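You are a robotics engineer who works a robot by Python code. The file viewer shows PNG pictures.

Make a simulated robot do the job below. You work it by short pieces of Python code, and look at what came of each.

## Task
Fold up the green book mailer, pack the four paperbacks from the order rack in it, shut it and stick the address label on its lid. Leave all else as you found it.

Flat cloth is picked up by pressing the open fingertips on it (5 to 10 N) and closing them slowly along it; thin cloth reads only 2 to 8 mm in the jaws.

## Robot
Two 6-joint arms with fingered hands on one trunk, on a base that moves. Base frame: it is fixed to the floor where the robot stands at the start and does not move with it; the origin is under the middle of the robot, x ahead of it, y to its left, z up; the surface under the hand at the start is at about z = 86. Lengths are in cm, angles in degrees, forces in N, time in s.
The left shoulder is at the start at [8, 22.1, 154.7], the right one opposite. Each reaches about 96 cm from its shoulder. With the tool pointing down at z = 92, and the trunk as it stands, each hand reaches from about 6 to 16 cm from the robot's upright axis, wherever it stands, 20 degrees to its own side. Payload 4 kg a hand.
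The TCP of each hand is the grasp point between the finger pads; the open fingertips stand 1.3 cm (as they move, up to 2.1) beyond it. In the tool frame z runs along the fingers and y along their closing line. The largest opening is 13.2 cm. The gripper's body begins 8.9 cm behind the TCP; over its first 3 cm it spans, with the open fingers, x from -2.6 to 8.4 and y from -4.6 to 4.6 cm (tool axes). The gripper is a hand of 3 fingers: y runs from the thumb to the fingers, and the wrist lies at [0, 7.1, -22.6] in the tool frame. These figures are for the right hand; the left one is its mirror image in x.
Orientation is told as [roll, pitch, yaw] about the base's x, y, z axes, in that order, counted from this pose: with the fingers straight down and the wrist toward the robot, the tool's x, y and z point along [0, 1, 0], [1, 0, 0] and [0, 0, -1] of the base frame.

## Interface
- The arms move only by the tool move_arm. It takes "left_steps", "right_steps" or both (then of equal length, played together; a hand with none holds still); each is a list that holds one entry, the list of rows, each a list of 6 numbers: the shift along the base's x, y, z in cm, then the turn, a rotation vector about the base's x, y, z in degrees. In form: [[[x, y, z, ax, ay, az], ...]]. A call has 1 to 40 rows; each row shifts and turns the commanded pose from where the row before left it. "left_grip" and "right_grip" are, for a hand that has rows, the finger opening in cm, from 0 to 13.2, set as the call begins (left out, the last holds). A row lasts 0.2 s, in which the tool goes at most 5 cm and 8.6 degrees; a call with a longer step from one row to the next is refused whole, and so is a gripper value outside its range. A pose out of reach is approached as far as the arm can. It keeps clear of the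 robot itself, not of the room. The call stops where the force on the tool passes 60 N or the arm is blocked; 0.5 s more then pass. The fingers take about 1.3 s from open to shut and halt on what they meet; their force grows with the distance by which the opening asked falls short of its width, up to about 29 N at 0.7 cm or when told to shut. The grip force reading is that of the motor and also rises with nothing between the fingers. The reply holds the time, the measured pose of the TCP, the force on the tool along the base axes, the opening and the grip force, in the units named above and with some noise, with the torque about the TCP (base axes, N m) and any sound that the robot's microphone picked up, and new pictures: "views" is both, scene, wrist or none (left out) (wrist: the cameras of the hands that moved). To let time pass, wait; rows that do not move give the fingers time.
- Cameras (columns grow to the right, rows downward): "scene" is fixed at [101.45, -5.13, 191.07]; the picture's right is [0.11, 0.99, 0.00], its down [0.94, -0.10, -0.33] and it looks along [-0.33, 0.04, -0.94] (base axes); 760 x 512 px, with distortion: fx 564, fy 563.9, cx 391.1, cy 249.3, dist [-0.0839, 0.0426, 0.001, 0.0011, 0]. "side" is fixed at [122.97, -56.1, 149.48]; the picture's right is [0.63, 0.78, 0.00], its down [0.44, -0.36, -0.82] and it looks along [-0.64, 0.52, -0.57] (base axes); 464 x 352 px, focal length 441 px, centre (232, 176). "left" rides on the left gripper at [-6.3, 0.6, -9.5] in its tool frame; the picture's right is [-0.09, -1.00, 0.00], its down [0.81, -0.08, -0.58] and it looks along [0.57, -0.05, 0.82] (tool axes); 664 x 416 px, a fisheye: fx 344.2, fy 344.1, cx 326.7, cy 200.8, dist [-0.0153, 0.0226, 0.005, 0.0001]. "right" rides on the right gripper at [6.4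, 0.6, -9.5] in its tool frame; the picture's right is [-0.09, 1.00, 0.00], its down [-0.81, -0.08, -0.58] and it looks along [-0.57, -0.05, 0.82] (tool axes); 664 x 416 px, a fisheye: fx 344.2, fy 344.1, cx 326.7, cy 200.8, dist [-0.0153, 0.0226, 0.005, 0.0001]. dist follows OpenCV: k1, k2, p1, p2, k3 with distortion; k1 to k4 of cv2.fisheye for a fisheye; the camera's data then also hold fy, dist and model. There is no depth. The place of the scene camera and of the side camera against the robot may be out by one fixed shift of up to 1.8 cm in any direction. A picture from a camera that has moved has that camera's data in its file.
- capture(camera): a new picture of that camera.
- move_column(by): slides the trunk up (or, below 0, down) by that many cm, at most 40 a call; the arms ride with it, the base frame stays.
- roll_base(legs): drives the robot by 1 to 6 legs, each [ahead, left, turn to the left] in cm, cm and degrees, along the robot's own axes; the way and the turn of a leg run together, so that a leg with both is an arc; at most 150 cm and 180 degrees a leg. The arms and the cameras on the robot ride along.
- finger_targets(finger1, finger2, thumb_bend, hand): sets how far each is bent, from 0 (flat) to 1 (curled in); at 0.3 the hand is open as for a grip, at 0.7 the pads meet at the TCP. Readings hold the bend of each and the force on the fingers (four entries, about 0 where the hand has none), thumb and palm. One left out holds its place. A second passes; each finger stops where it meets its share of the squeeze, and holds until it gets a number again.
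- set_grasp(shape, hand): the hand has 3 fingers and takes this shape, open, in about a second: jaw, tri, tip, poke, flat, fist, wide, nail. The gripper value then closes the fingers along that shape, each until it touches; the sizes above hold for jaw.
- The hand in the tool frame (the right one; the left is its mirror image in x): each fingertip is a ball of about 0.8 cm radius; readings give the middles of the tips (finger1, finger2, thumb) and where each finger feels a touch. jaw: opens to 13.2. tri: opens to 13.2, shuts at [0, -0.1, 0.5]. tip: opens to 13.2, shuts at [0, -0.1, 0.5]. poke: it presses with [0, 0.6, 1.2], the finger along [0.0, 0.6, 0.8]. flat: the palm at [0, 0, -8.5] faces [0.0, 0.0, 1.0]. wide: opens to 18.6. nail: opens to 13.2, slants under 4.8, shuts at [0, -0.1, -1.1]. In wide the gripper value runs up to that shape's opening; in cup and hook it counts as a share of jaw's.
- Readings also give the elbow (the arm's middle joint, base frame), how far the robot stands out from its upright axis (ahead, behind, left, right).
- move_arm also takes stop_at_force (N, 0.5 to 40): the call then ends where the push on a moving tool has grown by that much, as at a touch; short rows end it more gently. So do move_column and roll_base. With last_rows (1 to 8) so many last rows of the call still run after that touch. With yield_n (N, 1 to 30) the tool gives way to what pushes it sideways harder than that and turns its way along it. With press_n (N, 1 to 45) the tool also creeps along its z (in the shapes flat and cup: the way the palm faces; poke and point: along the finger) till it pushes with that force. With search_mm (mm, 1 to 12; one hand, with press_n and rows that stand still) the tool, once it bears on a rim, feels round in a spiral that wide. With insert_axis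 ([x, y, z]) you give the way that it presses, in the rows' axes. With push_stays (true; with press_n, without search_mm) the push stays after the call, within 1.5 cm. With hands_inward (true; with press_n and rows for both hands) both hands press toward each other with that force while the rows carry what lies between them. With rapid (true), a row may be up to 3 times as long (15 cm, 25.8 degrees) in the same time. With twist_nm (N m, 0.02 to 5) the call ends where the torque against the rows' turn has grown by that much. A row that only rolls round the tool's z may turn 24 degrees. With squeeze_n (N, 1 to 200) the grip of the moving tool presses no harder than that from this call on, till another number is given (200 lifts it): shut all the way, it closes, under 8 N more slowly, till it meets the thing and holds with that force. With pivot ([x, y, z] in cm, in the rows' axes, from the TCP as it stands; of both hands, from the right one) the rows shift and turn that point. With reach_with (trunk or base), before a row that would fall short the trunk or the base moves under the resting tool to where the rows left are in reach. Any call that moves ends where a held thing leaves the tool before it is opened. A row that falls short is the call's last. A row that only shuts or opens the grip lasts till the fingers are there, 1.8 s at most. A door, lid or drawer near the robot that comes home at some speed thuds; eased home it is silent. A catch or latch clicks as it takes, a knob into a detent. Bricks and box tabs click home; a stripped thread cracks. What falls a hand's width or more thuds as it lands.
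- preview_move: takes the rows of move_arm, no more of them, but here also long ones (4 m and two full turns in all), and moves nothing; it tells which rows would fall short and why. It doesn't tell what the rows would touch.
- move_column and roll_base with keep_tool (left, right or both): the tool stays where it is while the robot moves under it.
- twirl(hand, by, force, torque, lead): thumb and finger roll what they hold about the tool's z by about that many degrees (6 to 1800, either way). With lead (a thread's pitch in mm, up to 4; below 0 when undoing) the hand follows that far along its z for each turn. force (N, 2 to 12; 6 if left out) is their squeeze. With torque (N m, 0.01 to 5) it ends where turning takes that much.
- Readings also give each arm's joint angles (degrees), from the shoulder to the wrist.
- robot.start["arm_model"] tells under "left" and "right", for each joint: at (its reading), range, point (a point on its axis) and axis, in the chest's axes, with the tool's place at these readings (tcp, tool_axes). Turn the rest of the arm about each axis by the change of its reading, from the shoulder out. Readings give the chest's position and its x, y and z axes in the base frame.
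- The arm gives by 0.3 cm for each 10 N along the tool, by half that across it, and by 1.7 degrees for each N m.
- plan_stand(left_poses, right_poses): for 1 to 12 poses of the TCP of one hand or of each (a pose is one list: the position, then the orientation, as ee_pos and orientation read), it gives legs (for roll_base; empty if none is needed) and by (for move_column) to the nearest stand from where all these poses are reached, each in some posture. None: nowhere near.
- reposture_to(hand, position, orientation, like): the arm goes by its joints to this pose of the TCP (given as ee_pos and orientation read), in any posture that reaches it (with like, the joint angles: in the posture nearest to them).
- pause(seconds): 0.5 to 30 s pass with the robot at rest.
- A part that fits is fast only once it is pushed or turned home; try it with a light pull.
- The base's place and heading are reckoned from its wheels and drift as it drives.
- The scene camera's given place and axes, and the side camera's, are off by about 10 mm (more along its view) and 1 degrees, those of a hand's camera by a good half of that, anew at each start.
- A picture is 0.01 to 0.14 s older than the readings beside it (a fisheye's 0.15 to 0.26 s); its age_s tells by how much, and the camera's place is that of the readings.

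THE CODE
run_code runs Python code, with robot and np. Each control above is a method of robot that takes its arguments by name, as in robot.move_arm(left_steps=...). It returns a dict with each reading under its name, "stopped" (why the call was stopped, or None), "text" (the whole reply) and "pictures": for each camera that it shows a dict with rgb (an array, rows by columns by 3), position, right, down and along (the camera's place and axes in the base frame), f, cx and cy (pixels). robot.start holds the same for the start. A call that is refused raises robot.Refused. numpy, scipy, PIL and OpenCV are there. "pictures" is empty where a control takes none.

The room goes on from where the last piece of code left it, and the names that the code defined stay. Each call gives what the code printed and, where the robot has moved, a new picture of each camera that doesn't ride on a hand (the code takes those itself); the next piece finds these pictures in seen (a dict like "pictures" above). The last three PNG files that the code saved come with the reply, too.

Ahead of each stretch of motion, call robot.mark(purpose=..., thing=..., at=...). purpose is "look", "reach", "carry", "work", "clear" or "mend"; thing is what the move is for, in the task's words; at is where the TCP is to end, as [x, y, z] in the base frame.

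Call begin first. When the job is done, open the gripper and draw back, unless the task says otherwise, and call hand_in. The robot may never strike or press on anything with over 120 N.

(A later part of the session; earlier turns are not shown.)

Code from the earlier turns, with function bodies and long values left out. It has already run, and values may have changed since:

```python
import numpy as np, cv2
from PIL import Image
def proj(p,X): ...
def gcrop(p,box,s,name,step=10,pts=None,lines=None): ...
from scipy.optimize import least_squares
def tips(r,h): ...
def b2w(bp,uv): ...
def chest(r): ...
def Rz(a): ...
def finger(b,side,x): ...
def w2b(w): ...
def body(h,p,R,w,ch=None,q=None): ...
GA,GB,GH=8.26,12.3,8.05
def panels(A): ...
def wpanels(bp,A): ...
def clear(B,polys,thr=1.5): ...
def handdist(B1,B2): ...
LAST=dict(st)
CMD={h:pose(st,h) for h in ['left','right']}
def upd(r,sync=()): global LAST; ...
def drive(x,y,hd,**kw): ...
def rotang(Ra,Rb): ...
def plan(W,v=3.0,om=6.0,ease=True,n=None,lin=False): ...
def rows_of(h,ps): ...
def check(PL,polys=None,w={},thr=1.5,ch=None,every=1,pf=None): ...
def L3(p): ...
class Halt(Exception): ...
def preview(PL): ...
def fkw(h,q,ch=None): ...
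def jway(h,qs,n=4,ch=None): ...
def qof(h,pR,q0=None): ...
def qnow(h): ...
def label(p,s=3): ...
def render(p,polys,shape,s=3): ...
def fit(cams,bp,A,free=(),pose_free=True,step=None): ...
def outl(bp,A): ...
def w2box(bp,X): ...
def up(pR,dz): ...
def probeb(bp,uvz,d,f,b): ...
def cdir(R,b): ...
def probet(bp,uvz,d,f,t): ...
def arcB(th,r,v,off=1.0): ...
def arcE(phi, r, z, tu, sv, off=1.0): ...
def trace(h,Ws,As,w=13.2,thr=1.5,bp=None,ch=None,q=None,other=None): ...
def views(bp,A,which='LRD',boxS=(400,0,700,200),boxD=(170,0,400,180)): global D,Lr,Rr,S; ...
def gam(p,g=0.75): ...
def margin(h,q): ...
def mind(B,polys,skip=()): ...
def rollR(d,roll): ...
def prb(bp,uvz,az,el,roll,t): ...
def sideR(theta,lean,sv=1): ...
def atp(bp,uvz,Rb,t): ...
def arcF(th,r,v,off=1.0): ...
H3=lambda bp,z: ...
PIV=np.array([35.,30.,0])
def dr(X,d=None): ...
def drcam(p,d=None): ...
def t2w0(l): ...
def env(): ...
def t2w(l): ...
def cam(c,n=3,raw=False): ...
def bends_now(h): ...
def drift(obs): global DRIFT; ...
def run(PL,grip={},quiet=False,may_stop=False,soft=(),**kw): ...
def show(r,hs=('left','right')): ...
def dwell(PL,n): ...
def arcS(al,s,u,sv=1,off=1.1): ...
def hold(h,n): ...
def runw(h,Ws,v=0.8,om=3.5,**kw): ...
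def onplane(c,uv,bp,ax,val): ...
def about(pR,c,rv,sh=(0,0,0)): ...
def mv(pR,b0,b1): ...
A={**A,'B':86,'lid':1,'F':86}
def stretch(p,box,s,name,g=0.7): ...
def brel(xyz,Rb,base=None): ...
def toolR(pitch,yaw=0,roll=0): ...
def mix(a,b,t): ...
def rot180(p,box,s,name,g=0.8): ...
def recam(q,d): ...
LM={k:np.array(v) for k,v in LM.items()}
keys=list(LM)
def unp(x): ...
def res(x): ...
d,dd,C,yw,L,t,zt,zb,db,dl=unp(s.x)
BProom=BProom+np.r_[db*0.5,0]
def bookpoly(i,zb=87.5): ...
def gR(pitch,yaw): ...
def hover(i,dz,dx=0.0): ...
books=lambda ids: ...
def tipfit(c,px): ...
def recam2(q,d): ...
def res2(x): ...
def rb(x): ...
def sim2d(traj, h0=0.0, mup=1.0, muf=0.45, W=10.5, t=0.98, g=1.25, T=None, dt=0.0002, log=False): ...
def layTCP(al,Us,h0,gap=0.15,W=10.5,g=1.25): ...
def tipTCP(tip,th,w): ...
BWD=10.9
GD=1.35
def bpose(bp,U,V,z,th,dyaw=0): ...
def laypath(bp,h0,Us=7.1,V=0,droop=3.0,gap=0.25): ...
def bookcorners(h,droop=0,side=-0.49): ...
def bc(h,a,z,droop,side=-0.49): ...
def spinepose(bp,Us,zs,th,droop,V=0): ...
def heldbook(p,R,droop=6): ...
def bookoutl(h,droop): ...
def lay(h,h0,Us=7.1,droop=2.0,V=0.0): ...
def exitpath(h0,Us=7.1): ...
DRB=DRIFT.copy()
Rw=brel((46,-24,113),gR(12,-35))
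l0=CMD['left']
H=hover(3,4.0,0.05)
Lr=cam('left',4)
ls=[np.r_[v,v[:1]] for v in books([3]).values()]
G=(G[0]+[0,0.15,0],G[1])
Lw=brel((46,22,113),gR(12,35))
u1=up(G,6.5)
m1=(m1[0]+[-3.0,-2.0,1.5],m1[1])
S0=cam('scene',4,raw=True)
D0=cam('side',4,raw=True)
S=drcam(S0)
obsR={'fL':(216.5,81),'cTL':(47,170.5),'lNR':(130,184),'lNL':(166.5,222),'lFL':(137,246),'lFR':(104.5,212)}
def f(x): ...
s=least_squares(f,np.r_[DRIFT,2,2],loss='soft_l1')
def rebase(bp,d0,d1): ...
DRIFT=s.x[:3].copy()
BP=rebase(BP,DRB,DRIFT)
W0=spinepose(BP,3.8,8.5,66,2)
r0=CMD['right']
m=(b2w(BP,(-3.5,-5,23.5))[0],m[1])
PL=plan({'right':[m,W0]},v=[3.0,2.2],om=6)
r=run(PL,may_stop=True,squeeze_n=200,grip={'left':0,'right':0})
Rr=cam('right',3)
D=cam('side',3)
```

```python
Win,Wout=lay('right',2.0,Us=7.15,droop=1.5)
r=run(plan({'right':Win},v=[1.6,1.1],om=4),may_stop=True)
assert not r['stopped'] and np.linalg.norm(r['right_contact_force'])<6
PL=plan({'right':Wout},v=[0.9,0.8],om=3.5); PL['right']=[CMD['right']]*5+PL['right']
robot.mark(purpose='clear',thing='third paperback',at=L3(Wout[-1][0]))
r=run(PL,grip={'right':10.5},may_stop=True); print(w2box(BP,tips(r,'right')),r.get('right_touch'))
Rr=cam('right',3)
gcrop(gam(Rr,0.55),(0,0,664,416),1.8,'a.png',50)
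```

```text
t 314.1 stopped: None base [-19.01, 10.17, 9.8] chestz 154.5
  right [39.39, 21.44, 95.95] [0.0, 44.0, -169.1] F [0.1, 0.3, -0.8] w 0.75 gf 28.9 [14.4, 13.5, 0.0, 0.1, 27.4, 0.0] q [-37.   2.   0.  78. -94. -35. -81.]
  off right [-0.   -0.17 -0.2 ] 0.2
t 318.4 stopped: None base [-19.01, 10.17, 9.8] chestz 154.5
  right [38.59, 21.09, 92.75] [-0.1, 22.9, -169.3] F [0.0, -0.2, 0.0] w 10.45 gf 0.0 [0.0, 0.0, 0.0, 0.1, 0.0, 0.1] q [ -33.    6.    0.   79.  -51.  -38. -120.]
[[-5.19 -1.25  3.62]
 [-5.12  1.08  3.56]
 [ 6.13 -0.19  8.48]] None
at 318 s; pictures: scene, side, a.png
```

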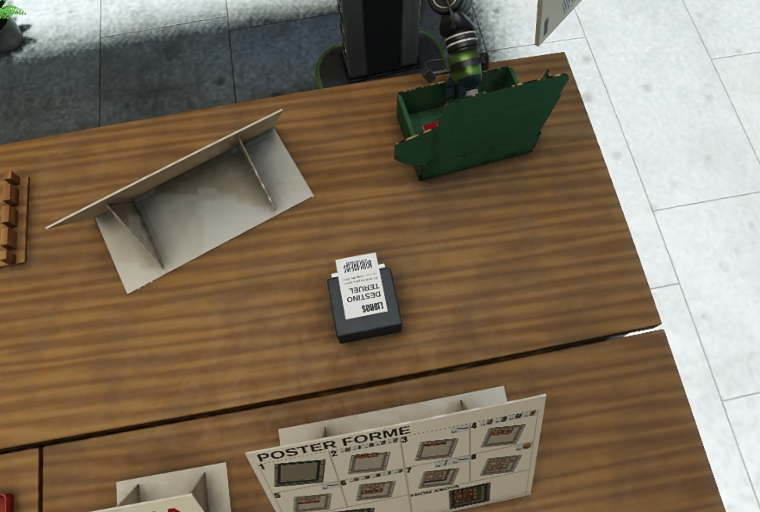

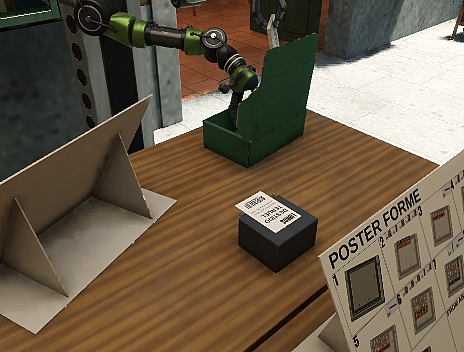

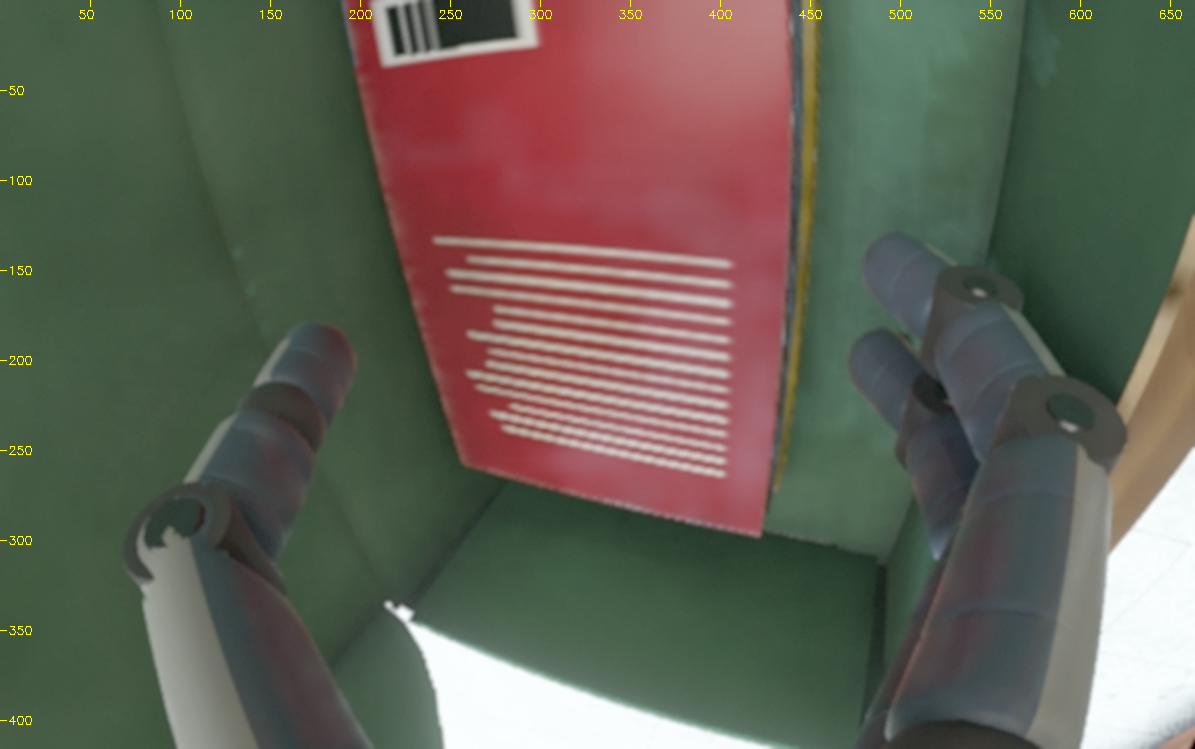

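```python
def touch(h,pR,n,poly,w,gap=0.1,skip=()):
    """slide the hand along n (world) till it just touches poly from that side"""
    p,R=pR; t=8.0
    for _ in range(60):
        d=mind(body(h,p+n*t,R,w),[poly],skip)-gap
        if d<0.01: break
        t-=max(d*0.8,0.005)
        if t<-6: print('no touch'); break
    return p+n*t,R
def flappose(sv,beta,d,s_,Rb,Al,w=0.0,h='right'):
    key='dL' if sv>0 else 'dR'; a={**Al,key:beta}; poly=wpanels(BP,a)[key]; P=panels(a)
    hb=np.radians(Al['B']); hl=np.radians(Al['B']+Al['lid']); H=np.array([GA+GH*np.cos(hb),sv*11.3,GH*np.sin(hb)])
    es=np.array([np.cos(hl),0,np.sin(hl)]); en=np.array([-np.sin(hl),0,np.cos(hl)]); b=np.radians(beta)
    ed=np.array([0,sv,0])*np.cos(b)+en*np.sin(b); no=np.array([0,sv,0])*np.sin(b)-en*np.cos(b)
    X=H+es*s_+ed*d
    return touch(h,atp(BP,X,Rb,(0,0.2,0.3)),Rz(BP[2])@no,poly,w)
def dirR(az,el):
    """fingers on top; az = heading of the fingers from +U toward +V, el = dip"""
    a,e=np.radians([az,el]); z=np.array([np.cos(a)*np.cos(e),np.sin(a)*np.cos(e),-np.sin(e)]); y=np.array([np.cos(a)*np.sin(e),np.sin(a)*np.sin(e),np.cos(e)]); return np.c_[np.cross(y,z),y,z]
Al={**A,'B':86,'lid':0}
FR=[flappose(-1,b_,d_,9.0,dirR(az,el),Al) for b_,d_,az,el in [(-8,5.2,88,42),(25,5.2,88,42),(55,4.8,84,40),(85,4.6,72,37),(112,4.6,58,34),(137,4.6,46,32)]]
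FL=[flappose(1,b_,d_,9.0,dirR(az,el),Al) for b_,d_,az,el in [(62,5.3,8,30),(88,5.2,5,30),(113,4.8,0,30),(137,4.6,-8,30)]]
def tuckpose(phi,beta,th,V=0,dep=2.0,B=86):
    hb=np.radians(B); H=np.array([GA+GH*np.cos(hb),V,GH*np.sin(hb)]); a=np.radians(B+phi); b=np.radians(B+phi+beta)
    X=H+15.9*np.array([np.cos(a),0,np.sin(a)])+(7.6-dep)*np.array([np.cos(b),0,np.sin(b)])
    R=gR(90-th,BP[2]); return b2w(BP,X)[0]-R@[0,0,0.35],R
TK=[tuckpose(*a) for a in [(0,0,80),(6,14,68),(2,40,52),(-4,70,35),(-8,108,14)]]
qL=qof('left',TK[0]); BLh=body('left',*TK[0],0.3,chest(LAST),qL); print(np.round(qL))
trace('right',FR,[{'dR':b_} for b_ in (0,25,55,85,112,137)],w=0.0,thr=2.5,other=BLh)
trace('right',FL,[{'dL':b_,'dR':92} for b_ in (72,88,113,137)],w=0.0,thr=2.5,other=BLh)
print([np.round(w2box(BP,w[0])[0],1) for w in FR+FL])
trace('left',TK,[{'lid':a,'tuck':b_,'dL':92,'dR':92,'B':86} for a,b_ in [(0,0),(6,14),(2,40),(-4,70),(-8,108)]],w=0.3,thr=2.5,other=body('right',*FR[0],0.0))
```

```text
[ -23.   31.    0.   88.  -19.  -72. -158.]
0 [  5.  48.   0.  34.   8. -82. -95.] 0.0 ['dR:f1m:0.7'] f1p-f2d:15.2
1 [  6.  39.   0.  51.   8. -90. -95.] 0.0 ['dR:f1m:-0.0'] f1p-f2d:16.0
2 [  6.  31.   0.  64.  10. -95. -90.] 0.01 ['dR:f1m:0.0'] f2p-f2d:15.2
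3 [  4.  22.   0.  77.  13. -96. -76.] 0.01 ['dR:f1d:0.1'] f1p-f2m:13.7
4 [  1.  15.   0.  86.  14. -93. -59.] 0.01 ['dR:f1d:0.2'] f1p-f2m:11.8
5 [ -3.  11.   0.  90.  12. -88. -43.] 0.01 ['lid:f2d:2.4', 'dR:f2d:0.2'] f1p-f2m:10.0
0 [-42.  27.   0.  67. -11. -77.  34.] 0.0 ['dL:f2p:1.0'] fore-fore:-0.9
1 [-43.  22.   0.  74. -12. -80.  37.] 0.0 ['dL:f2m:0.1'] fore-fore:-0.5
2 [-42.  21.   0.  76. -13. -81.  41.] 0.0 ['dL:f2d:0.2'] fore-fore:-0.3
3 [-41.  22.   0.  74. -15. -83.  49.] 0.0 ['dL:f2d:0.2'] fore-fore:-0.1
[array([ 12.7, -16.5,  16.8]), array([  9.5, -17.4,  17.1]), array([  6.8, -16.3,  17.2]), array([  4.9, -13.9,  17.3]), array([  4.4, -11.4,  17.4]), array([ 5. , -9.2, 17.3]), array([ 5.8, 16.3, 17.2]), array([ 4. , 13.8, 17.3]), array([ 3.8, 11.5, 17.4]), array([ 4.5,  9.4, 17.3])]
0 [ -23.   31.    0.   88.  -19.  -72. -158.] 0.0 ['tuck:f1d:0.1'] f2d-f1p:15.2
1 [ -27.   19.    0.  101.  -27.  -64. -153.] 0.0 ['tuck:f2d:0.1'] f2d-f1p:15.9
2 [ -30.    9.    0.  104.  -44.  -47. -139.] 0.0 ['tuck:f1d:0.1'] f2d-f1p:15.7
3 [ -32.    3.    0.   98.  -83.  -34. -102.] 0.0 ['tuck:f2d:0.2'] f2d-f1m:14.9
4 [ -33.    4.    0.   76. -138.  -49.  -47.] 0.01 ['tuck:thd:0.1'] f2d-f1m:13.6
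at 318 s; pictures: none, as the robot has not moved
```

```python
def latR(az,el):
    """right hand: fingers on the left, thumb on the right"""
    a,e=np.radians([az,el]); z=np.array([np.cos(a)*np.cos(e),np.sin(a)*np.cos(e),-np.sin(e)]); y=np.array([-np.sin(a),np.cos(a),0]); return np.c_[np.cross(y,z),y,z]
def flappose(sv,beta,d,s_,Rb,Al,w=0.0,h='right',tip=(0,0.2,0.3),t0=8.0):
    key='dL' if sv>0 else 'dR'; a={**Al,key:beta}; poly=wpanels(BP,a)[key]
    hb=np.radians(Al['B']); hl=np.radians(Al['B']+Al['lid']); H=np.array([GA+GH*np.cos(hb),sv*11.3,GH*np.sin(hb)])
    es=np.array([np.cos(hl),0,np.sin(hl)]); en=np.array([-np.sin(hl),0,np.cos(hl)]); b=np.radians(beta)
    ed=np.array([0,sv,0])*np.cos(b)+en*np.sin(b); no=np.array([0,sv,0])*np.sin(b)-en*np.cos(b)
    X=H+es*s_+ed*d
    return touch(h,atp(BP,X,Rb,tip),Rz(BP[2])@no,poly,w,skip=('th',) if w>2 else ())
WF=7.0; ftip=finger(w2b(WF),1,0)[-1]
FL=[flappose(1,b_,d_,9.5,latR(az,el),Al,w=WF,tip=ftip) for b_,d_,az,el in [(58,5.4,20,22),(85,5.3,14,22),(112,5.2,8,22),(137,5.2,2,22)]]
trace('right',FL,[{'dL':b_,'dR':92} for b_ in (72,85,112,137)],w=WF,thr=2.5,other=BLh)
print([np.round(w2box(BP,w[0]+w[1]@ftip)[0],1) for w in FL])
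```

```text
0 [-44.  19.   0.  65. -74. -65. -15.] 0.0 ['lid:thd:-0.6', 'dL:f2p:1.2'] fore-upper:4.4
1 [-45.  14.   0.  73. -74. -72. -16.] 0.0 ['lid:thd:2.5', 'dL:f1m:0.1'] fore-upper:4.6
2 [-45.  13.   0.  73. -74. -78. -15.] 0.0 ['dL:f2d:0.2'] wrist-fore:4.7
3 [-45.  15.   0.  71. -74. -83. -12.] 0.0 ['dL:f2d:0.2'] fore-upper:4.9
[array([ 6.6, 16.8, 17.7]), array([ 4.3, 13. , 17.9]), array([ 4.3, 10.3, 17.9]), array([ 5.1,  8.3, 17.8])]
at 318 s; pictures: none, as the robot has not moved
```

```python
Rq=atp(BP,(6,-23,19),dirR(88,48),(0,0,0))
Wr=exitpath(2.0,7.15); m=mix(Wr[-1],Rq,0.45); m=(b2w(BP,(-2,-13,18.5))[0],m[1]); Wr=Wr+[m,mix(m,Rq,0.8),Rq]
W0=spinepose(BP,3.8,9.0,66,2)
l0=CMD['left']; m=mix(l0,W0,0.68); m=(b2w(BP,(-3.5,5,23.5))[0],m[1])
PL=plan({'right':Wr,'left':[l0,l0,mix(l0,m,0.25),m,W0]},v=[1.6,2.4,3.0,3.0,2.2],om=7)
check(PL,wpanels(BP,A),w={'left':0.7,'right':10.5},thr=2.0)
for i in range(0,len(PL['right']),2):
    hb=heldbook(*PL['left'][i],2); print(i,clear(hb,{**env(),**wpanels(BP,A)},2.5),handdist(body('right',*PL['right'][i],10.5),hb),clear(body('right',*PL['right'][i],10.5,chest(LAST),qof('right',PL['right'][i])),{'card':env()['card']},8))
```

```text
0  right ['F:f1p:1.5', 'B:thd:1.9', 'lid:thd:1.9']
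1  right ['F:f1m:1.9', 'lid:thd:1.8']
2  right ['lid:thd:1.9']
rows 24 min joint margin 15 end q {'right': array([  10.,   32.,    0.,   67.,    2., -100.,  -98.]), 'left': array([ -31.,    6.,    0.,   98.,  -38.,  -51., -138.])}
0 [] box-book:10.6 []
2 [] neck-book:10.3 []
4 [] neck-book:10.1 []
6 [] neck-book:12.3 []
8 [] f2m-book:14.7 []
10 [] f2d-book:16.7 []
12 [] f2d-book:16.8 []
14 [] f2d-book:15.2 []
16 [] f2d-book:13.4 ['card:palm:7.2']
18 [] f1d-book:11.9 ['card:palm:4.9']
20 ['dL:book:2.2'] f1d-book:10.5 ['card:palm:4.0']
22 [] f1d-book:9.8 ['card:palm:3.5']
at 318 s; pictures: none, as the robot has not moved
```

```python
Rq=atp(BP,(5,-21.5,19.5),dirR(88,52),(0,0,0))
Wr=exitpath(2.0,7.15); m=mix(Wr[-1],Rq,0.45); m=(b2w(BP,(-2,-12,18.5))[0],m[1]); Wr=Wr+[m,mix(m,Rq,0.8),Rq]
l0=CMD['left']; m=mix(l0,W0,0.68); m=(b2w(BP,(-3.5,4,23.5))[0],m[1])
PL=plan({'right':Wr,'left':[l0,l0,mix(l0,m,0.25),m,W0]},v=[1.6,2.4,3.0,3.0,2.2],om=7)
check(PL,wpanels(BP,A),w={'left':0.7,'right':10.5},thr=1.5)
print(clear(body('right',*Rq,10.5,chest(LAST),qof('right',Rq)),{**env(),**wpanels(BP,A)},8))
robot.mark(purpose='carry',thing='fourth paperback',at=L3(spinepose(BP,7.15,3.2,46,2)[0]))
r=run(PL,may_stop=True)
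Lr=cam('left',3); D=cam('side',3)
gcrop(gam(Lr,0.55),(0,0,664,416),1.8,'a.png',50,lines=outl(BP,A)+bookoutl('left',2))
gcrop(gam(D),(150,20,320,180),5,'c.png',10,lines=bookoutl('left',2),pts=tips(LAST,'right'))
```

```text
0  right ['F:f1p:1.5']
rows 24 min joint margin 12 end q {'right': array([   7.,   30.,    0.,   73.,   -2., -103.,  -96.]), 'left': array([ -31.,    6.,    0.,   98.,  -38.,  -51., -138.])}
['card:palm:4.3', 'lid:f2d:5.2', 'tuck:f2d:5.8', 'dR:f2d:2.9']
  off left [-0.18 -0.04 -0.21] 0.3
t 324.5 stopped: None base [-19.01, 10.17, 9.8] chestz 154.57
  right [47.34, 1.13, 105.66] [-0.2, -37.8, 99.1] F [-0.3, 0.0, 0.0] w 10.45 gf 0.0 [0.0, 0.1, 0.0, 0.1, 0.0, 0.1] q [   7.   29.    0.   75.   -2. -103.  -96.]
  left [38.81, 21.29, 104.09] [0.2, 23.8, -169.0] F [-0.5, 0.8, -1.2] w 0.77 gf 29.1 [13.0, 13.6, 0.0, 0.0, 26.1, 0.1] q [ -31.    5.    0.   99.  -38.  -51. -138.]
at 325 s; pictures: scene, side, a.png, c.png
```

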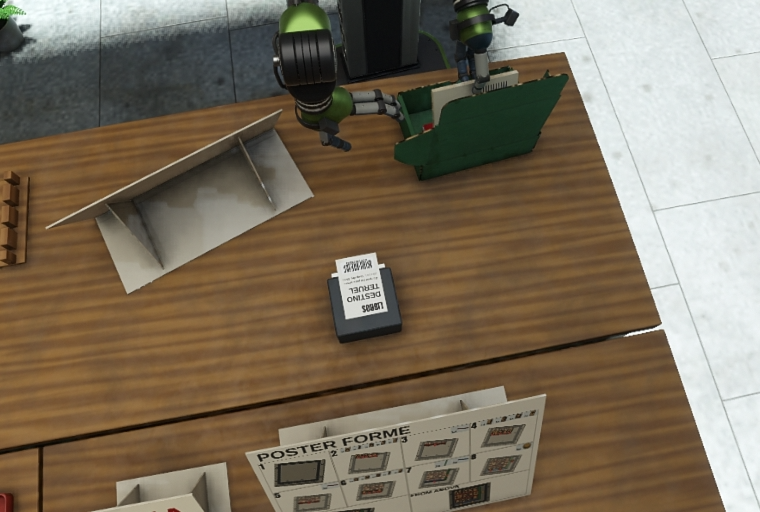

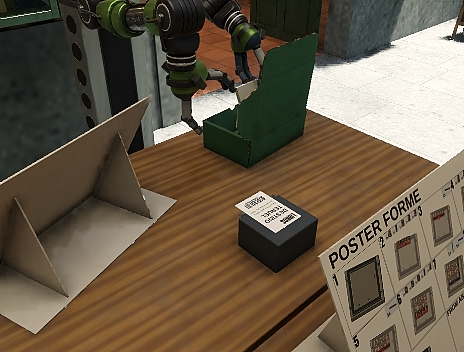

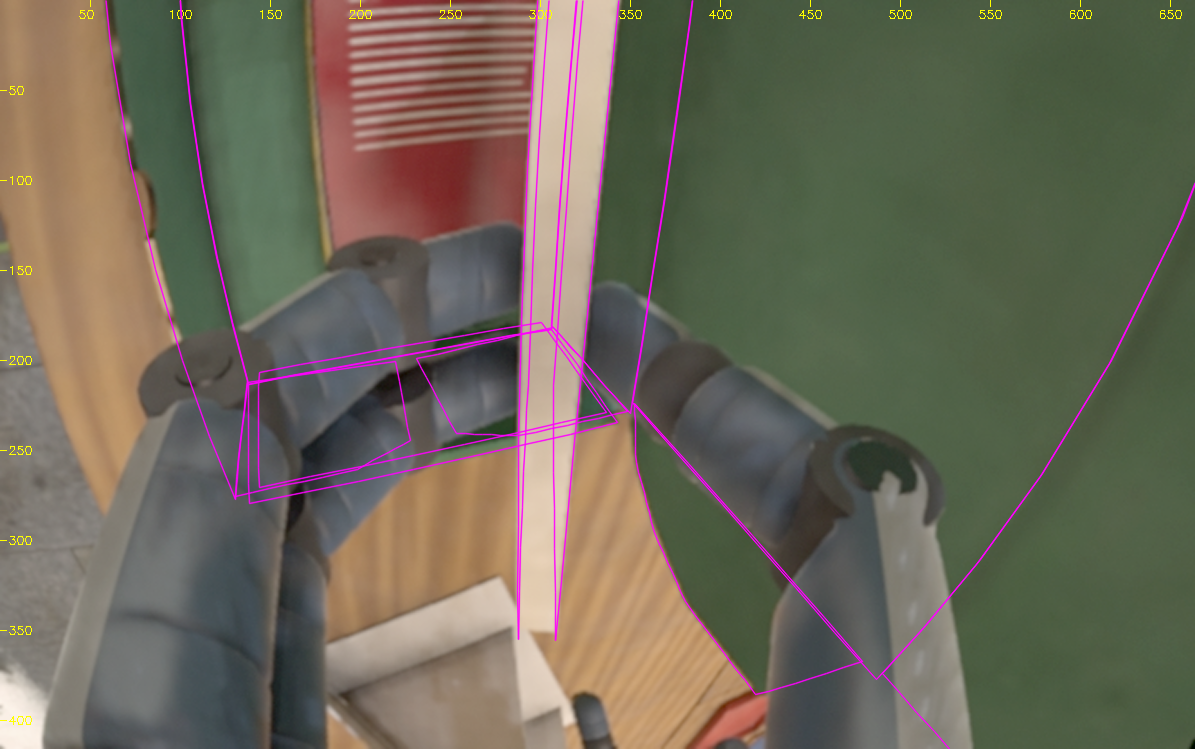

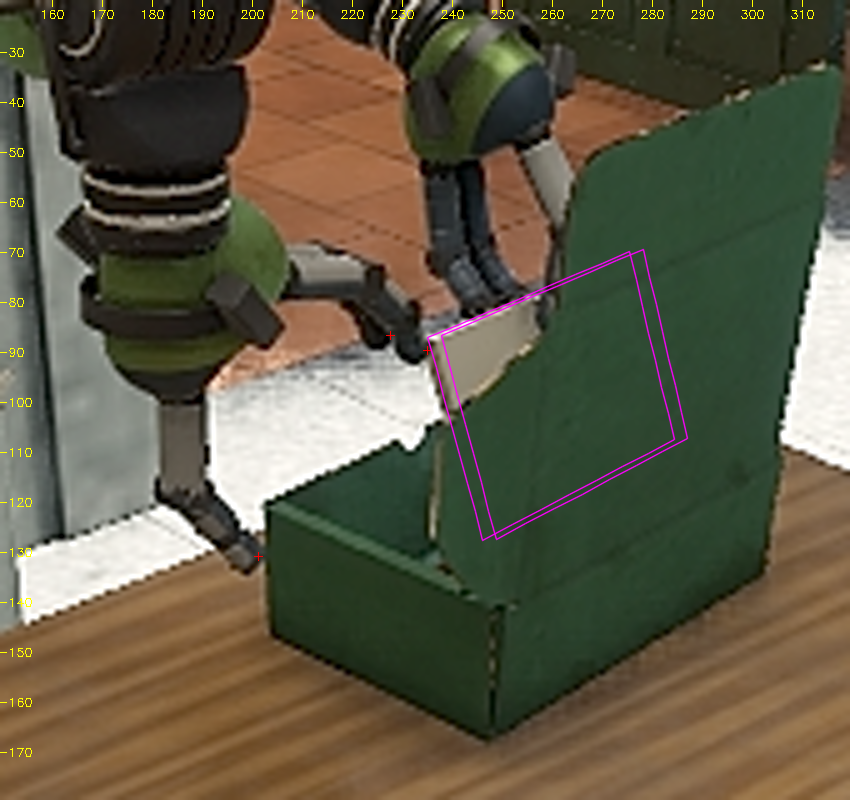

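```python
Win,Wout=lay('left',3.0,Us=7.2,droop=1.5)
PL=plan({'left':Win},v=[1.6,1.1],om=4); PL['right']=[CMD['right']]*len(PL['left'])
r=run(PL,may_stop=True,grip={'right':0.4})
assert not r['stopped'] and np.linalg.norm(r['left_contact_force'])<6
PL=plan({'left':Wout},v=[0.9,0.8],om=3.5); PL['left']=[CMD['left']]*5+PL['left']
robot.mark(purpose='clear',thing='fourth paperback',at=L3(Wout[-1][0]))
r=run(PL,grip={'left':10.5},may_stop=True); print(w2box(BP,tips(r,'left')),r.get('left_touch'),r['right_fingertips'])
Lr=cam('left',3); Rr=cam('right',3); S=cam('scene',4); D=cam('side',4)
gcrop(gam(Lr,0.55),(0,0,664,416),1.6,'a.png',50)
gcrop(gam(Rr,0.55),(0,0,664,416),1.8,'b.png',50,lines=outl(BP,Al))
tp=tips(LAST,'right'); print(proj(S,tp),proj(D,tp))
a=gam(S)['rgb'][60:170,300:430]; b_=gam(D)['rgb'][50:160,160:290]
Image.fromarray(cv2.resize(np.concatenate([a,b_],1),None,fx=5,fy=5,interpolation=cv2.INTER_CUBIC)).save('c.png')
```

```text
t 326.8 stopped: None base [-19.01, 10.17, 9.8] chestz 154.49
  left [39.31, 21.54, 96.74] [0.3, 44.1, -169.0] F [-0.5, -1.2, 2.1] w 0.77 gf 29.2 [13.3, 13.1, 0.0, 0.0, 26.6, 0.1] q [-35.   0.   0.  81. -92. -36. -83.]
  right [47.34, 1.11, 105.67] [-0.2, -37.8, 99.1] F [0.2, 0.1, 0.6] w 4.19 gf 0.1 [0.1, 0.0, 0.0, 0.0, 0.0, 0.1] q [   7.   29.    0.   75.   -2. -103.  -96.]
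t 332.3 stopped: None base [-19.01, 10.17, 9.8] chestz 154.49
  left [38.68, 21.32, 93.75] [-0.1, 23.1, -169.2] F [-0.5, 0.2, -0.3] w 10.55 gf 0.0 [0.0, 0.0, 0.0, 0.0, 0.1, 0.1] q [ -31.    5.    0.   82.  -49.  -39. -122.]
[[-5.03  1.33  4.69]
 [-4.96 -1.08  4.58]
 [ 6.22 -0.04  9.41]] None [[1.21, 0.96, 0.48], [-1.27, 1.03, 0.59], [0.05, -1.06, 0.43]]
[[376.48 123.4 ]
 [380.59 135.16]
 [369.34 134.44]] [[214.97 103.97]
 [222.93 107.2 ]
 [213.5  112.4 ]]
at 332 s; pictures: scene, side, a.png, b.png, c.png
```

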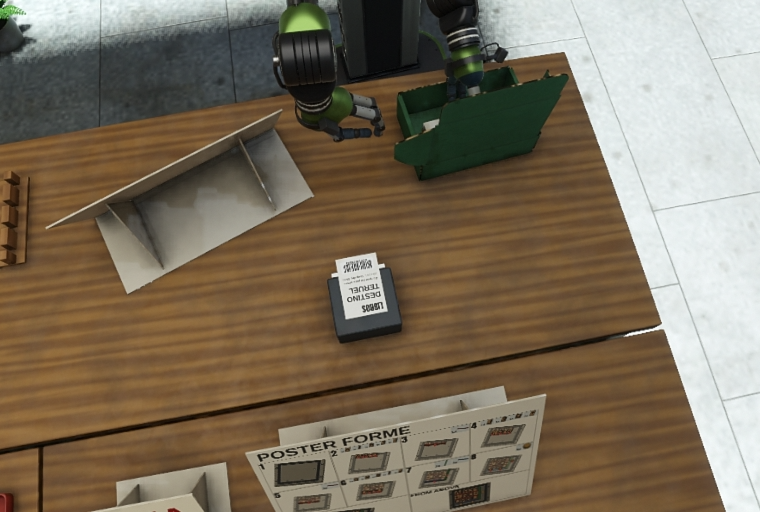

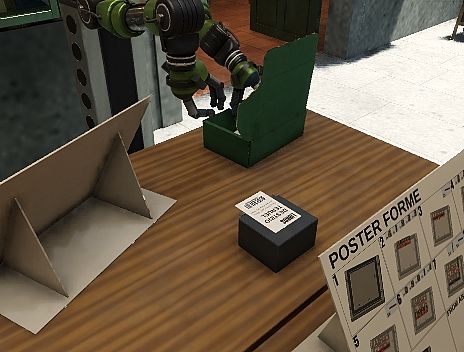

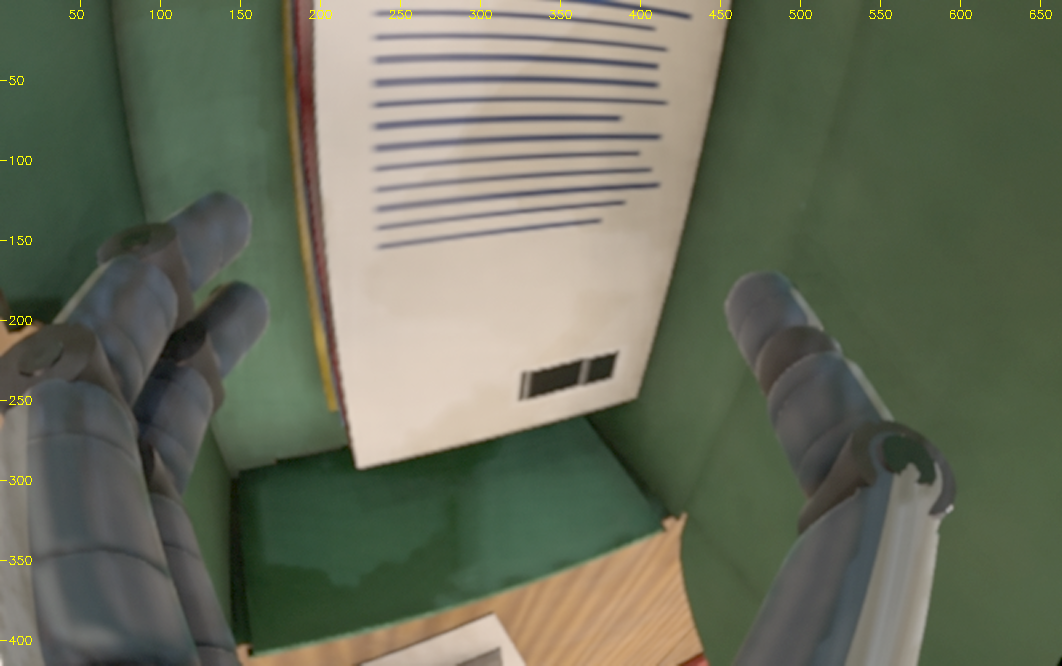

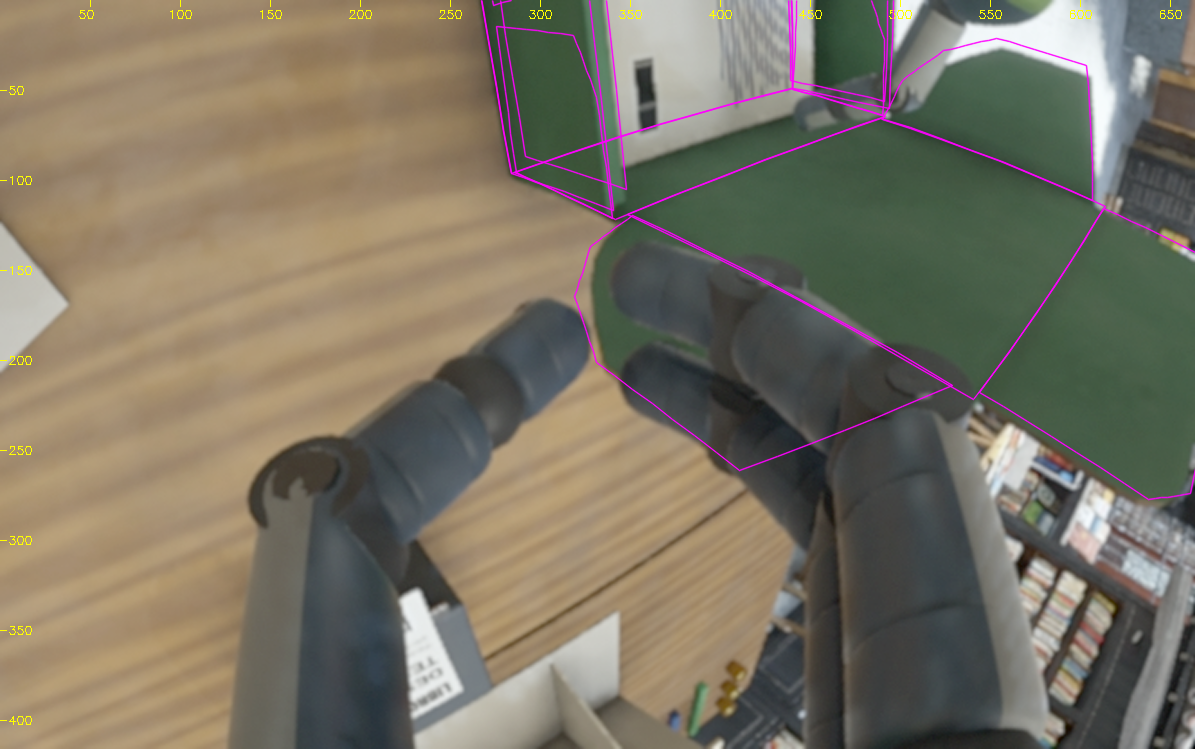

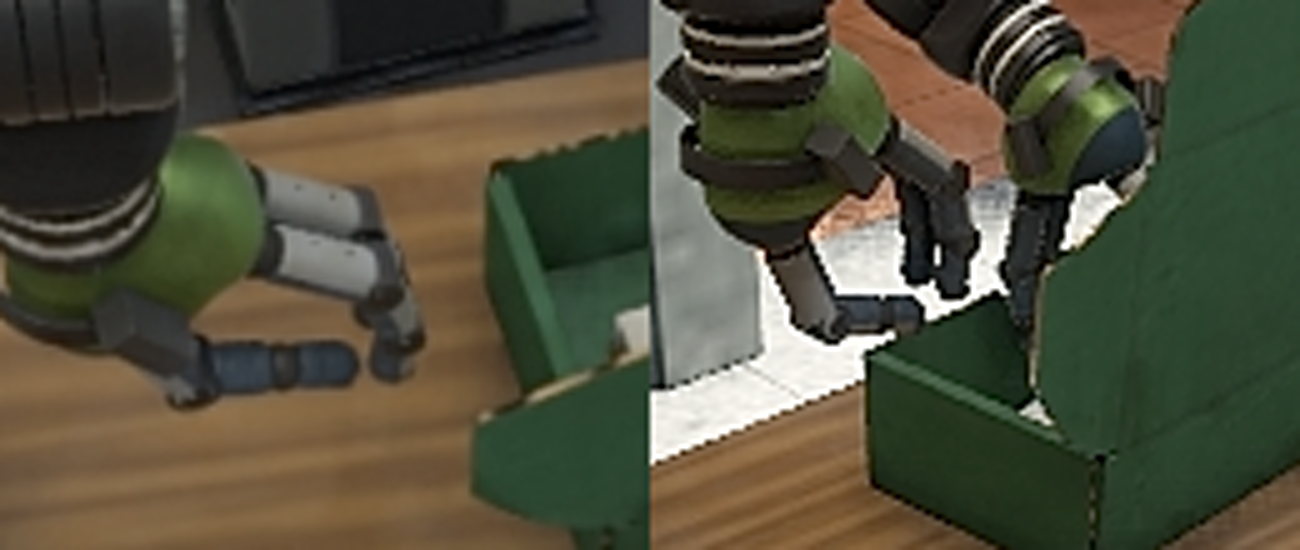

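```python
drift([('scene','right',2,(367,132.2)),('scene','right',1,(378.2,131.8)),('side','right',2,(211.2,112.6)),('side','right',0,(213.2,103.2)),('side','right',1,(220.6,106.2))])
S=cam('scene',4); D=cam('side',4); b,A_=fit([S,D],BP,{**A,'dL':74},free=['B','lid','tuck']); print(w2box(BP,np.r_[b[:2],86.27]))
print(w2box(BP,wpanels(b,A_)['tuck'][2:4]))
Al={**A,'B':85.5,'lid':0.5,'dL':74}
TK=[tuckpose(*a,B=85.5) for a in [(0.5,0,80)]]; print(w2box(BP,TK[0][0]))
Hh=up(TK[0],4.6)
Wl=[exitpath(3.0,7.2)[1],bpose(BP,2.5,0,24,73),bpose(BP,5.0,0,32.5,77),Hh]
PL=plan({'left':Wl},v=[1.8,3,3,2],om=6)
ws=[10.5]*len(PL['left']); check(PL,wpanels(BP,Al),w={'left':10.5,'right':0.4},thr=1.2)
print('--'); check(PL,wpanels(BP,Al),w={'left':5.0,'right':0.4},thr=1.2)
```

```text
drift [-2.39  1.76  1.55] res [ 0.36 -0.31  0.36  0.76 -0.18 -0.71 -0.7   0.28 -0.18  0.49 -0.05]
fit [38.75 21.41 10.73 86.27] {'B': 86, 'lid': 0, 'dL': 74, 'eBL': 90, 'F': 86, 'eFL': 90, 'SL': 90, 'IL': 180, 'eFR': 90, 'eBR': 90, 'SR': 90, 'IR': 180, 'tuck': -1}
[[0.44 0.12 0.  ]]
[[11.02 11.   30.16]
 [11.13  9.59 31.46]]
[[10.33 -0.   29.82]]
7  left ['lid:thd:0.8', 'tuck:thd:0.8']
8  left ['tuck:thd:0.2']
9  left ['tuck:thd:-0.3']
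10  left ['tuck:thd:0.6']
rows 15 min joint margin 12 end q {'left': array([ -23.,   34.,    0.,   91.,  -18.,  -78., -160.])}
--
11  left ['tuck:thd:1.0']
rows 15 min joint margin 12 end q {'left': array([ -23.,   34.,    0.,   91.,  -18.,  -78., -160.])}
at 332 s; pictures: none, as the robot has not moved
```

```python
Hh=(Hh[0]+Rz(BP[2])@[0.3,0,0],Hh[1])
Wl=[exitpath(3.0,7.2)[1],bpose(BP,2.5,0,24,73),bpose(BP,5.0,0,33,77),Hh]
PL=plan({'left':Wl},v=[2.2,3,3,2],om=6)
robot.mark(purpose='reach',thing='tuck of the mailer lid',at=L3(TK[0][0]))
r=run(PL,grip={'left':5.0},may_stop=True)
Lr=cam('left',4); D=cam('side',3)
gcrop(gam(Lr,0.55),(0,0,664,416),1.8,'a.png',50,lines=outl(BP,Al),pts=tips(LAST,'left'))
gcrop(gam(D),(220,0,350,130),7,'c.png',10,lines=outl(BP,Al),pts=tips(LAST,'left'))
```

```text
t 335.8 stopped: None base [-19.01, 10.17, 9.8] chestz 154.36
  left [48.96, 23.25, 120.54] [-0.2, 10.1, -169.1] F [-0.5, 0.5, -0.4] w 5.1 gf 0.1 [0.0, 0.1, 0.0, 0.0, 0.1, 0.1] q [ -23.   33.    0.   91.  -19.  -78. -160.]
at 336 s; pictures: scene, side, a.png, c.png
```

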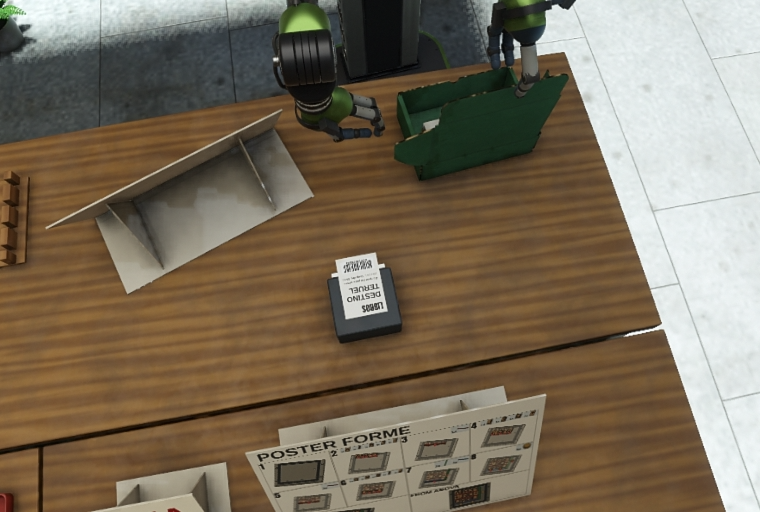

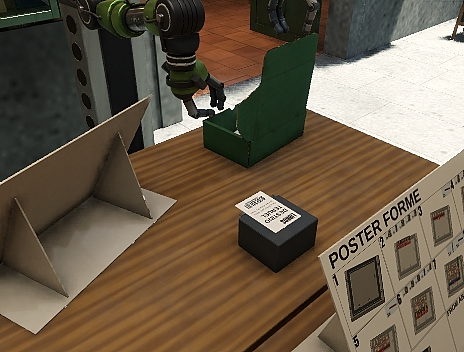

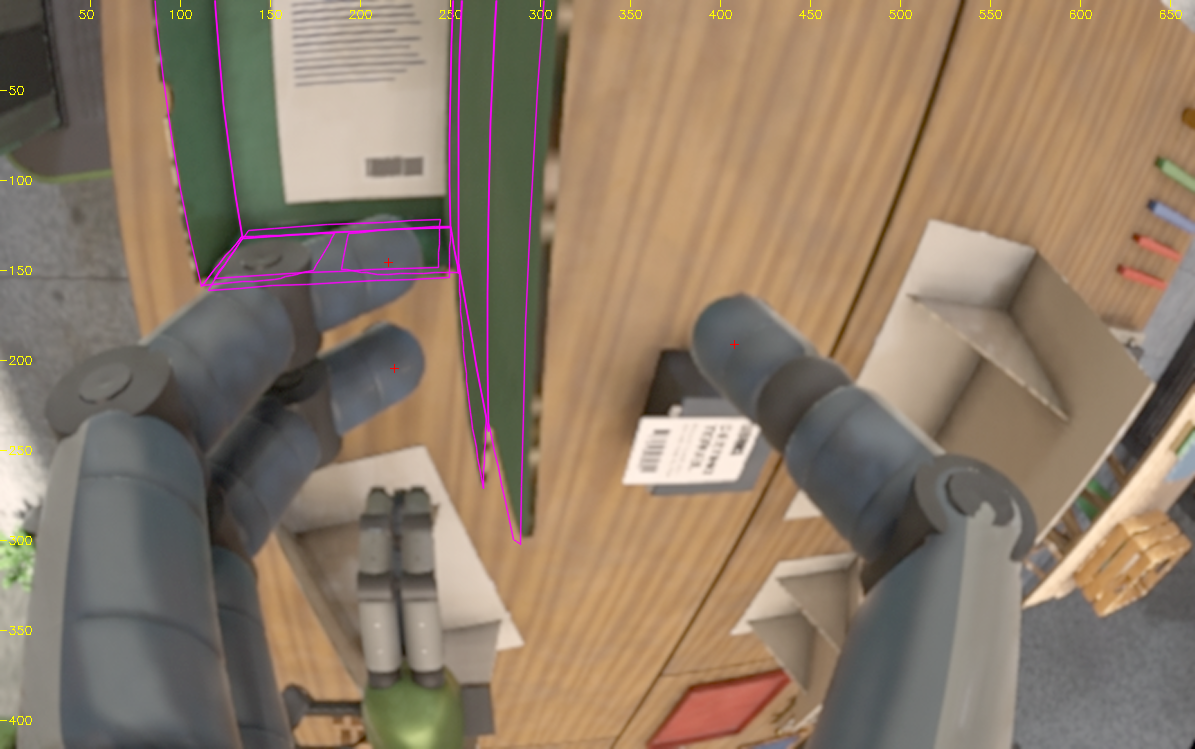

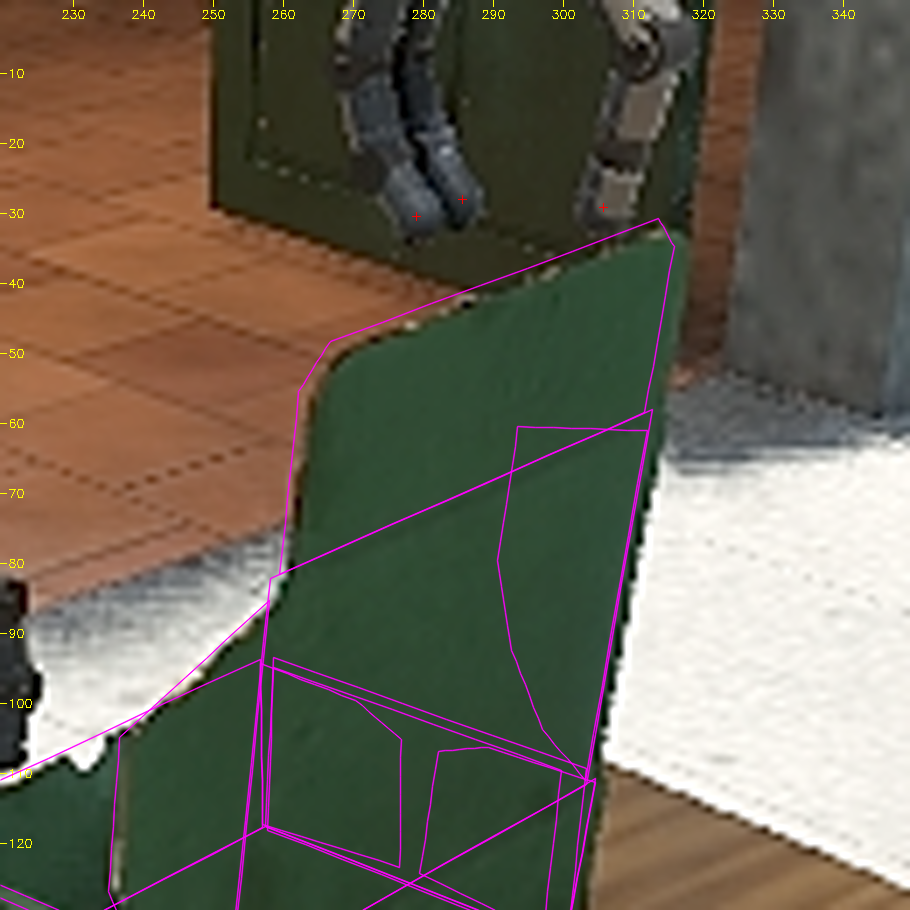

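```python
BP=np.r_[b2w(BP,(0.25,0.05))[0][:2],BP[2]-0.1,BP[3]]; Al={**A,'B':85.4,'lid':0,'dL':74,'tuck':0}; A=dict(Al)
G=tuckpose(0,0,80,B=85.4); print(w2box(BP,G[0]))
r=run(plan({'left':[G]},v=1.3),may_stop=True)
r=upd(robot.move_arm(left_steps=[[[0]*6]],left_grip=0,squeeze_n=16)); show(r,['left']); print(r['left_fingertips'],r.get('left_touch'))
Lr=cam('left',3); gcrop(gam(Lr,0.55),(0,0,664,416),1.8,'a.png',50,lines=outl(BP,Al))
BLh=body('left',*G,0.3,chest(LAST),LAST['left_joint angles'])
FR=[flappose(-1,b_,d_,9.0,dirR(az,el),Al,w=0.4) for b_,d_,az,el in [(-9,5.2,88,45),(25,5.2,88,42),(55,4.8,84,40),(85,4.6,72,37),(112,4.6,58,34),(137,4.6,46,32)]]
Wpre=[atp(BP,(9.5,-22.3,18.5),dirR(88,50),(0,0,0)),atp(BP,(12.8,-20.5,17.5),dirR(88,47),(0,0,0)),FR[0]]
PL=plan({'right':Wpre},v=[1.8,1.6,1.3],om=6); check(PL,wpanels(BP,Al),w={'left':0.3,'right':0.4},thr=1.2); print(preview(PL))
print(clear(body('right',*Wpre[0],0.4,chest(LAST),qof('right',Wpre[0])),env(),8))
```

```text
[[10.57  0.   29.8 ]]
t 337.4 stopped: None base [-19.01, 10.17, 9.8] chestz 154.36
  left [48.9, 23.42, 116.12] [-0.1, 10.1, -169.1] F [0.0, 0.0, -0.2] w 5.1 gf 0.1 [0.0, 0.1, 0.0, 0.0, 0.1, 0.1] q [ -23.   31.    0.   88.  -19.  -72. -158.]
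t 340.4 stopped: None base [-19.01, 10.17, 9.8] chestz 154.36
  left [48.89, 23.36, 115.86] [-0.2, 9.8, -169.0] F [-1.5, -0.6, -1.0] w 0.13 gf 16.0 [8.9, 5.9, 0.0, 0.1, 14.4, 0.1] q [ -23.   30.    0.   88.  -19.  -72. -158.]
[[-1.15, 0.74, 0.54], [1.15, 0.69, 0.43], [-0.02, -0.85, 0.27]] [[-1.13, 0.1, 0.65], [1.13, 0.13, 0.59], [0.01, -0.27, 0.23]]
4  right ['dR:f1m:1.1']
5  right ['dR:f1m:0.9']
6  right ['dR:f1m:0.9']
7  right ['dR:f1m:1.0']
8  right ['dR:f1m:1.0']
9  right ['dR:f1m:1.0']
10  right ['dR:f1m:0.8']
rows 11 min joint margin 13 end q {'right': array([  4.,  48.,   0.,  35.,   5., -83., -93.])}
every row is in reach
right fingertips at the last pose, as now bent (base frame): [[53.0, 8.5, 103.4], [55.4, 8.9, 103.4], [54.5, 7.1, 101.9]]
['card:cam:5.6']
at 340 s; pictures: scene, side, a.png
```

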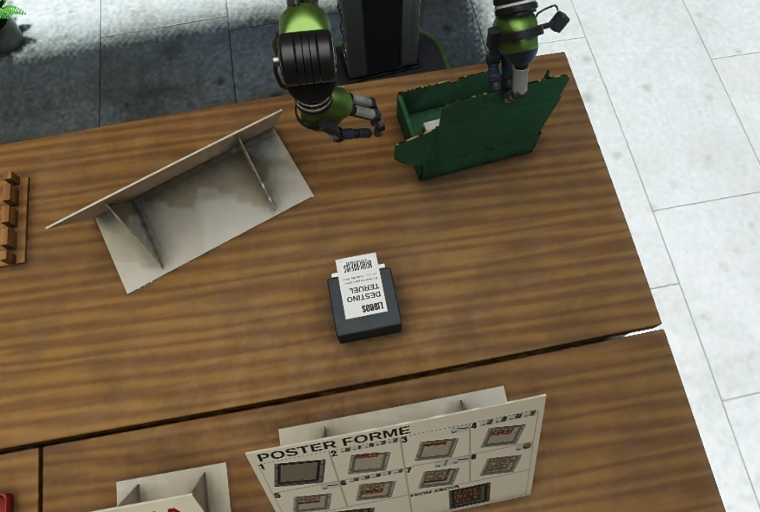

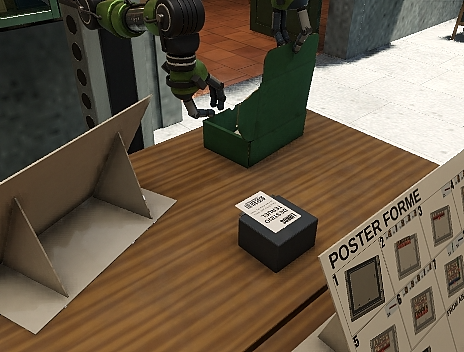

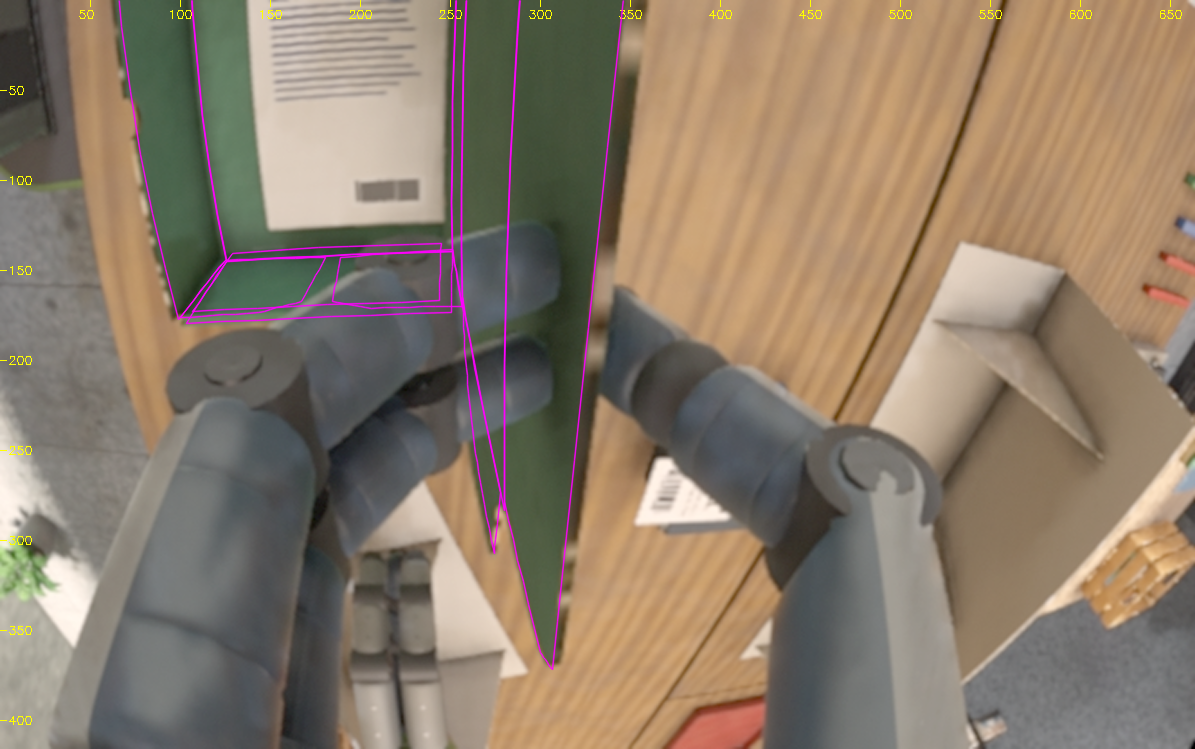

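```python
Wpre=[atp(BP,(9.3,-22.9,18.5),dirR(88,50),(0,0,0)),atp(BP,(13.0,-21.0,17.5),dirR(88,47),(0,0,0)),FR[0]]
robot.mark(purpose='work',thing='right dust flap of the mailer lid',at=L3(FR[-1][0]))
PL=dwell(plan({'right':Wpre+FR[1:]},v=[1.8,1.6,1.3,1.2,1.2,1.2,1.1,1.0],om=5),2)
check(PL,None,w={'left':0.3,'right':0.4},thr=3)
r=run(PL,may_stop=True); print(r['left_contact_force'],r['left_width'],r['left_wrist_torque'])
Lr=cam('left',3); Rr=cam('right',3); S=cam('scene',3)
a_={**Al,'dR':135}
gcrop(gam(Lr,0.55),(0,0,664,416),1.8,'a.png',50,lines=outl(BP,a_)); gcrop(gam(Rr,0.55),(0,0,664,416),1.8,'b.png',50,lines=outl(BP,a_)); gcrop(gam(S),(360,30,600,190),5,'c.png',20,lines=outl(BP,a_))
```

```text
rows 26 min joint margin 13 end q {'right': array([ -3.,  11.,   0.,  90.,  12., -88., -43.])}
  off right [ 0.05 -0.26  0.13] 1.1
t 346.3 stopped: None base [-19.01, 10.17, 9.8] chestz 154.36
  right [45.34, 12.85, 103.73] [1.3, -58.8, 55.9] F [4.0, -11.2, -0.9] w 0.41 gf 0.0 [10.5, 0.0, 0.0, 0.0, 0.1, 0.0] q [ -3.  11.   0.  91.  14. -88. -43.]
[-3.2, 10.1, -0.1] 0.11 [0.18, 0.38, -0.73]
at 346 s; pictures: scene, side, a.png, b.png, c.png
```

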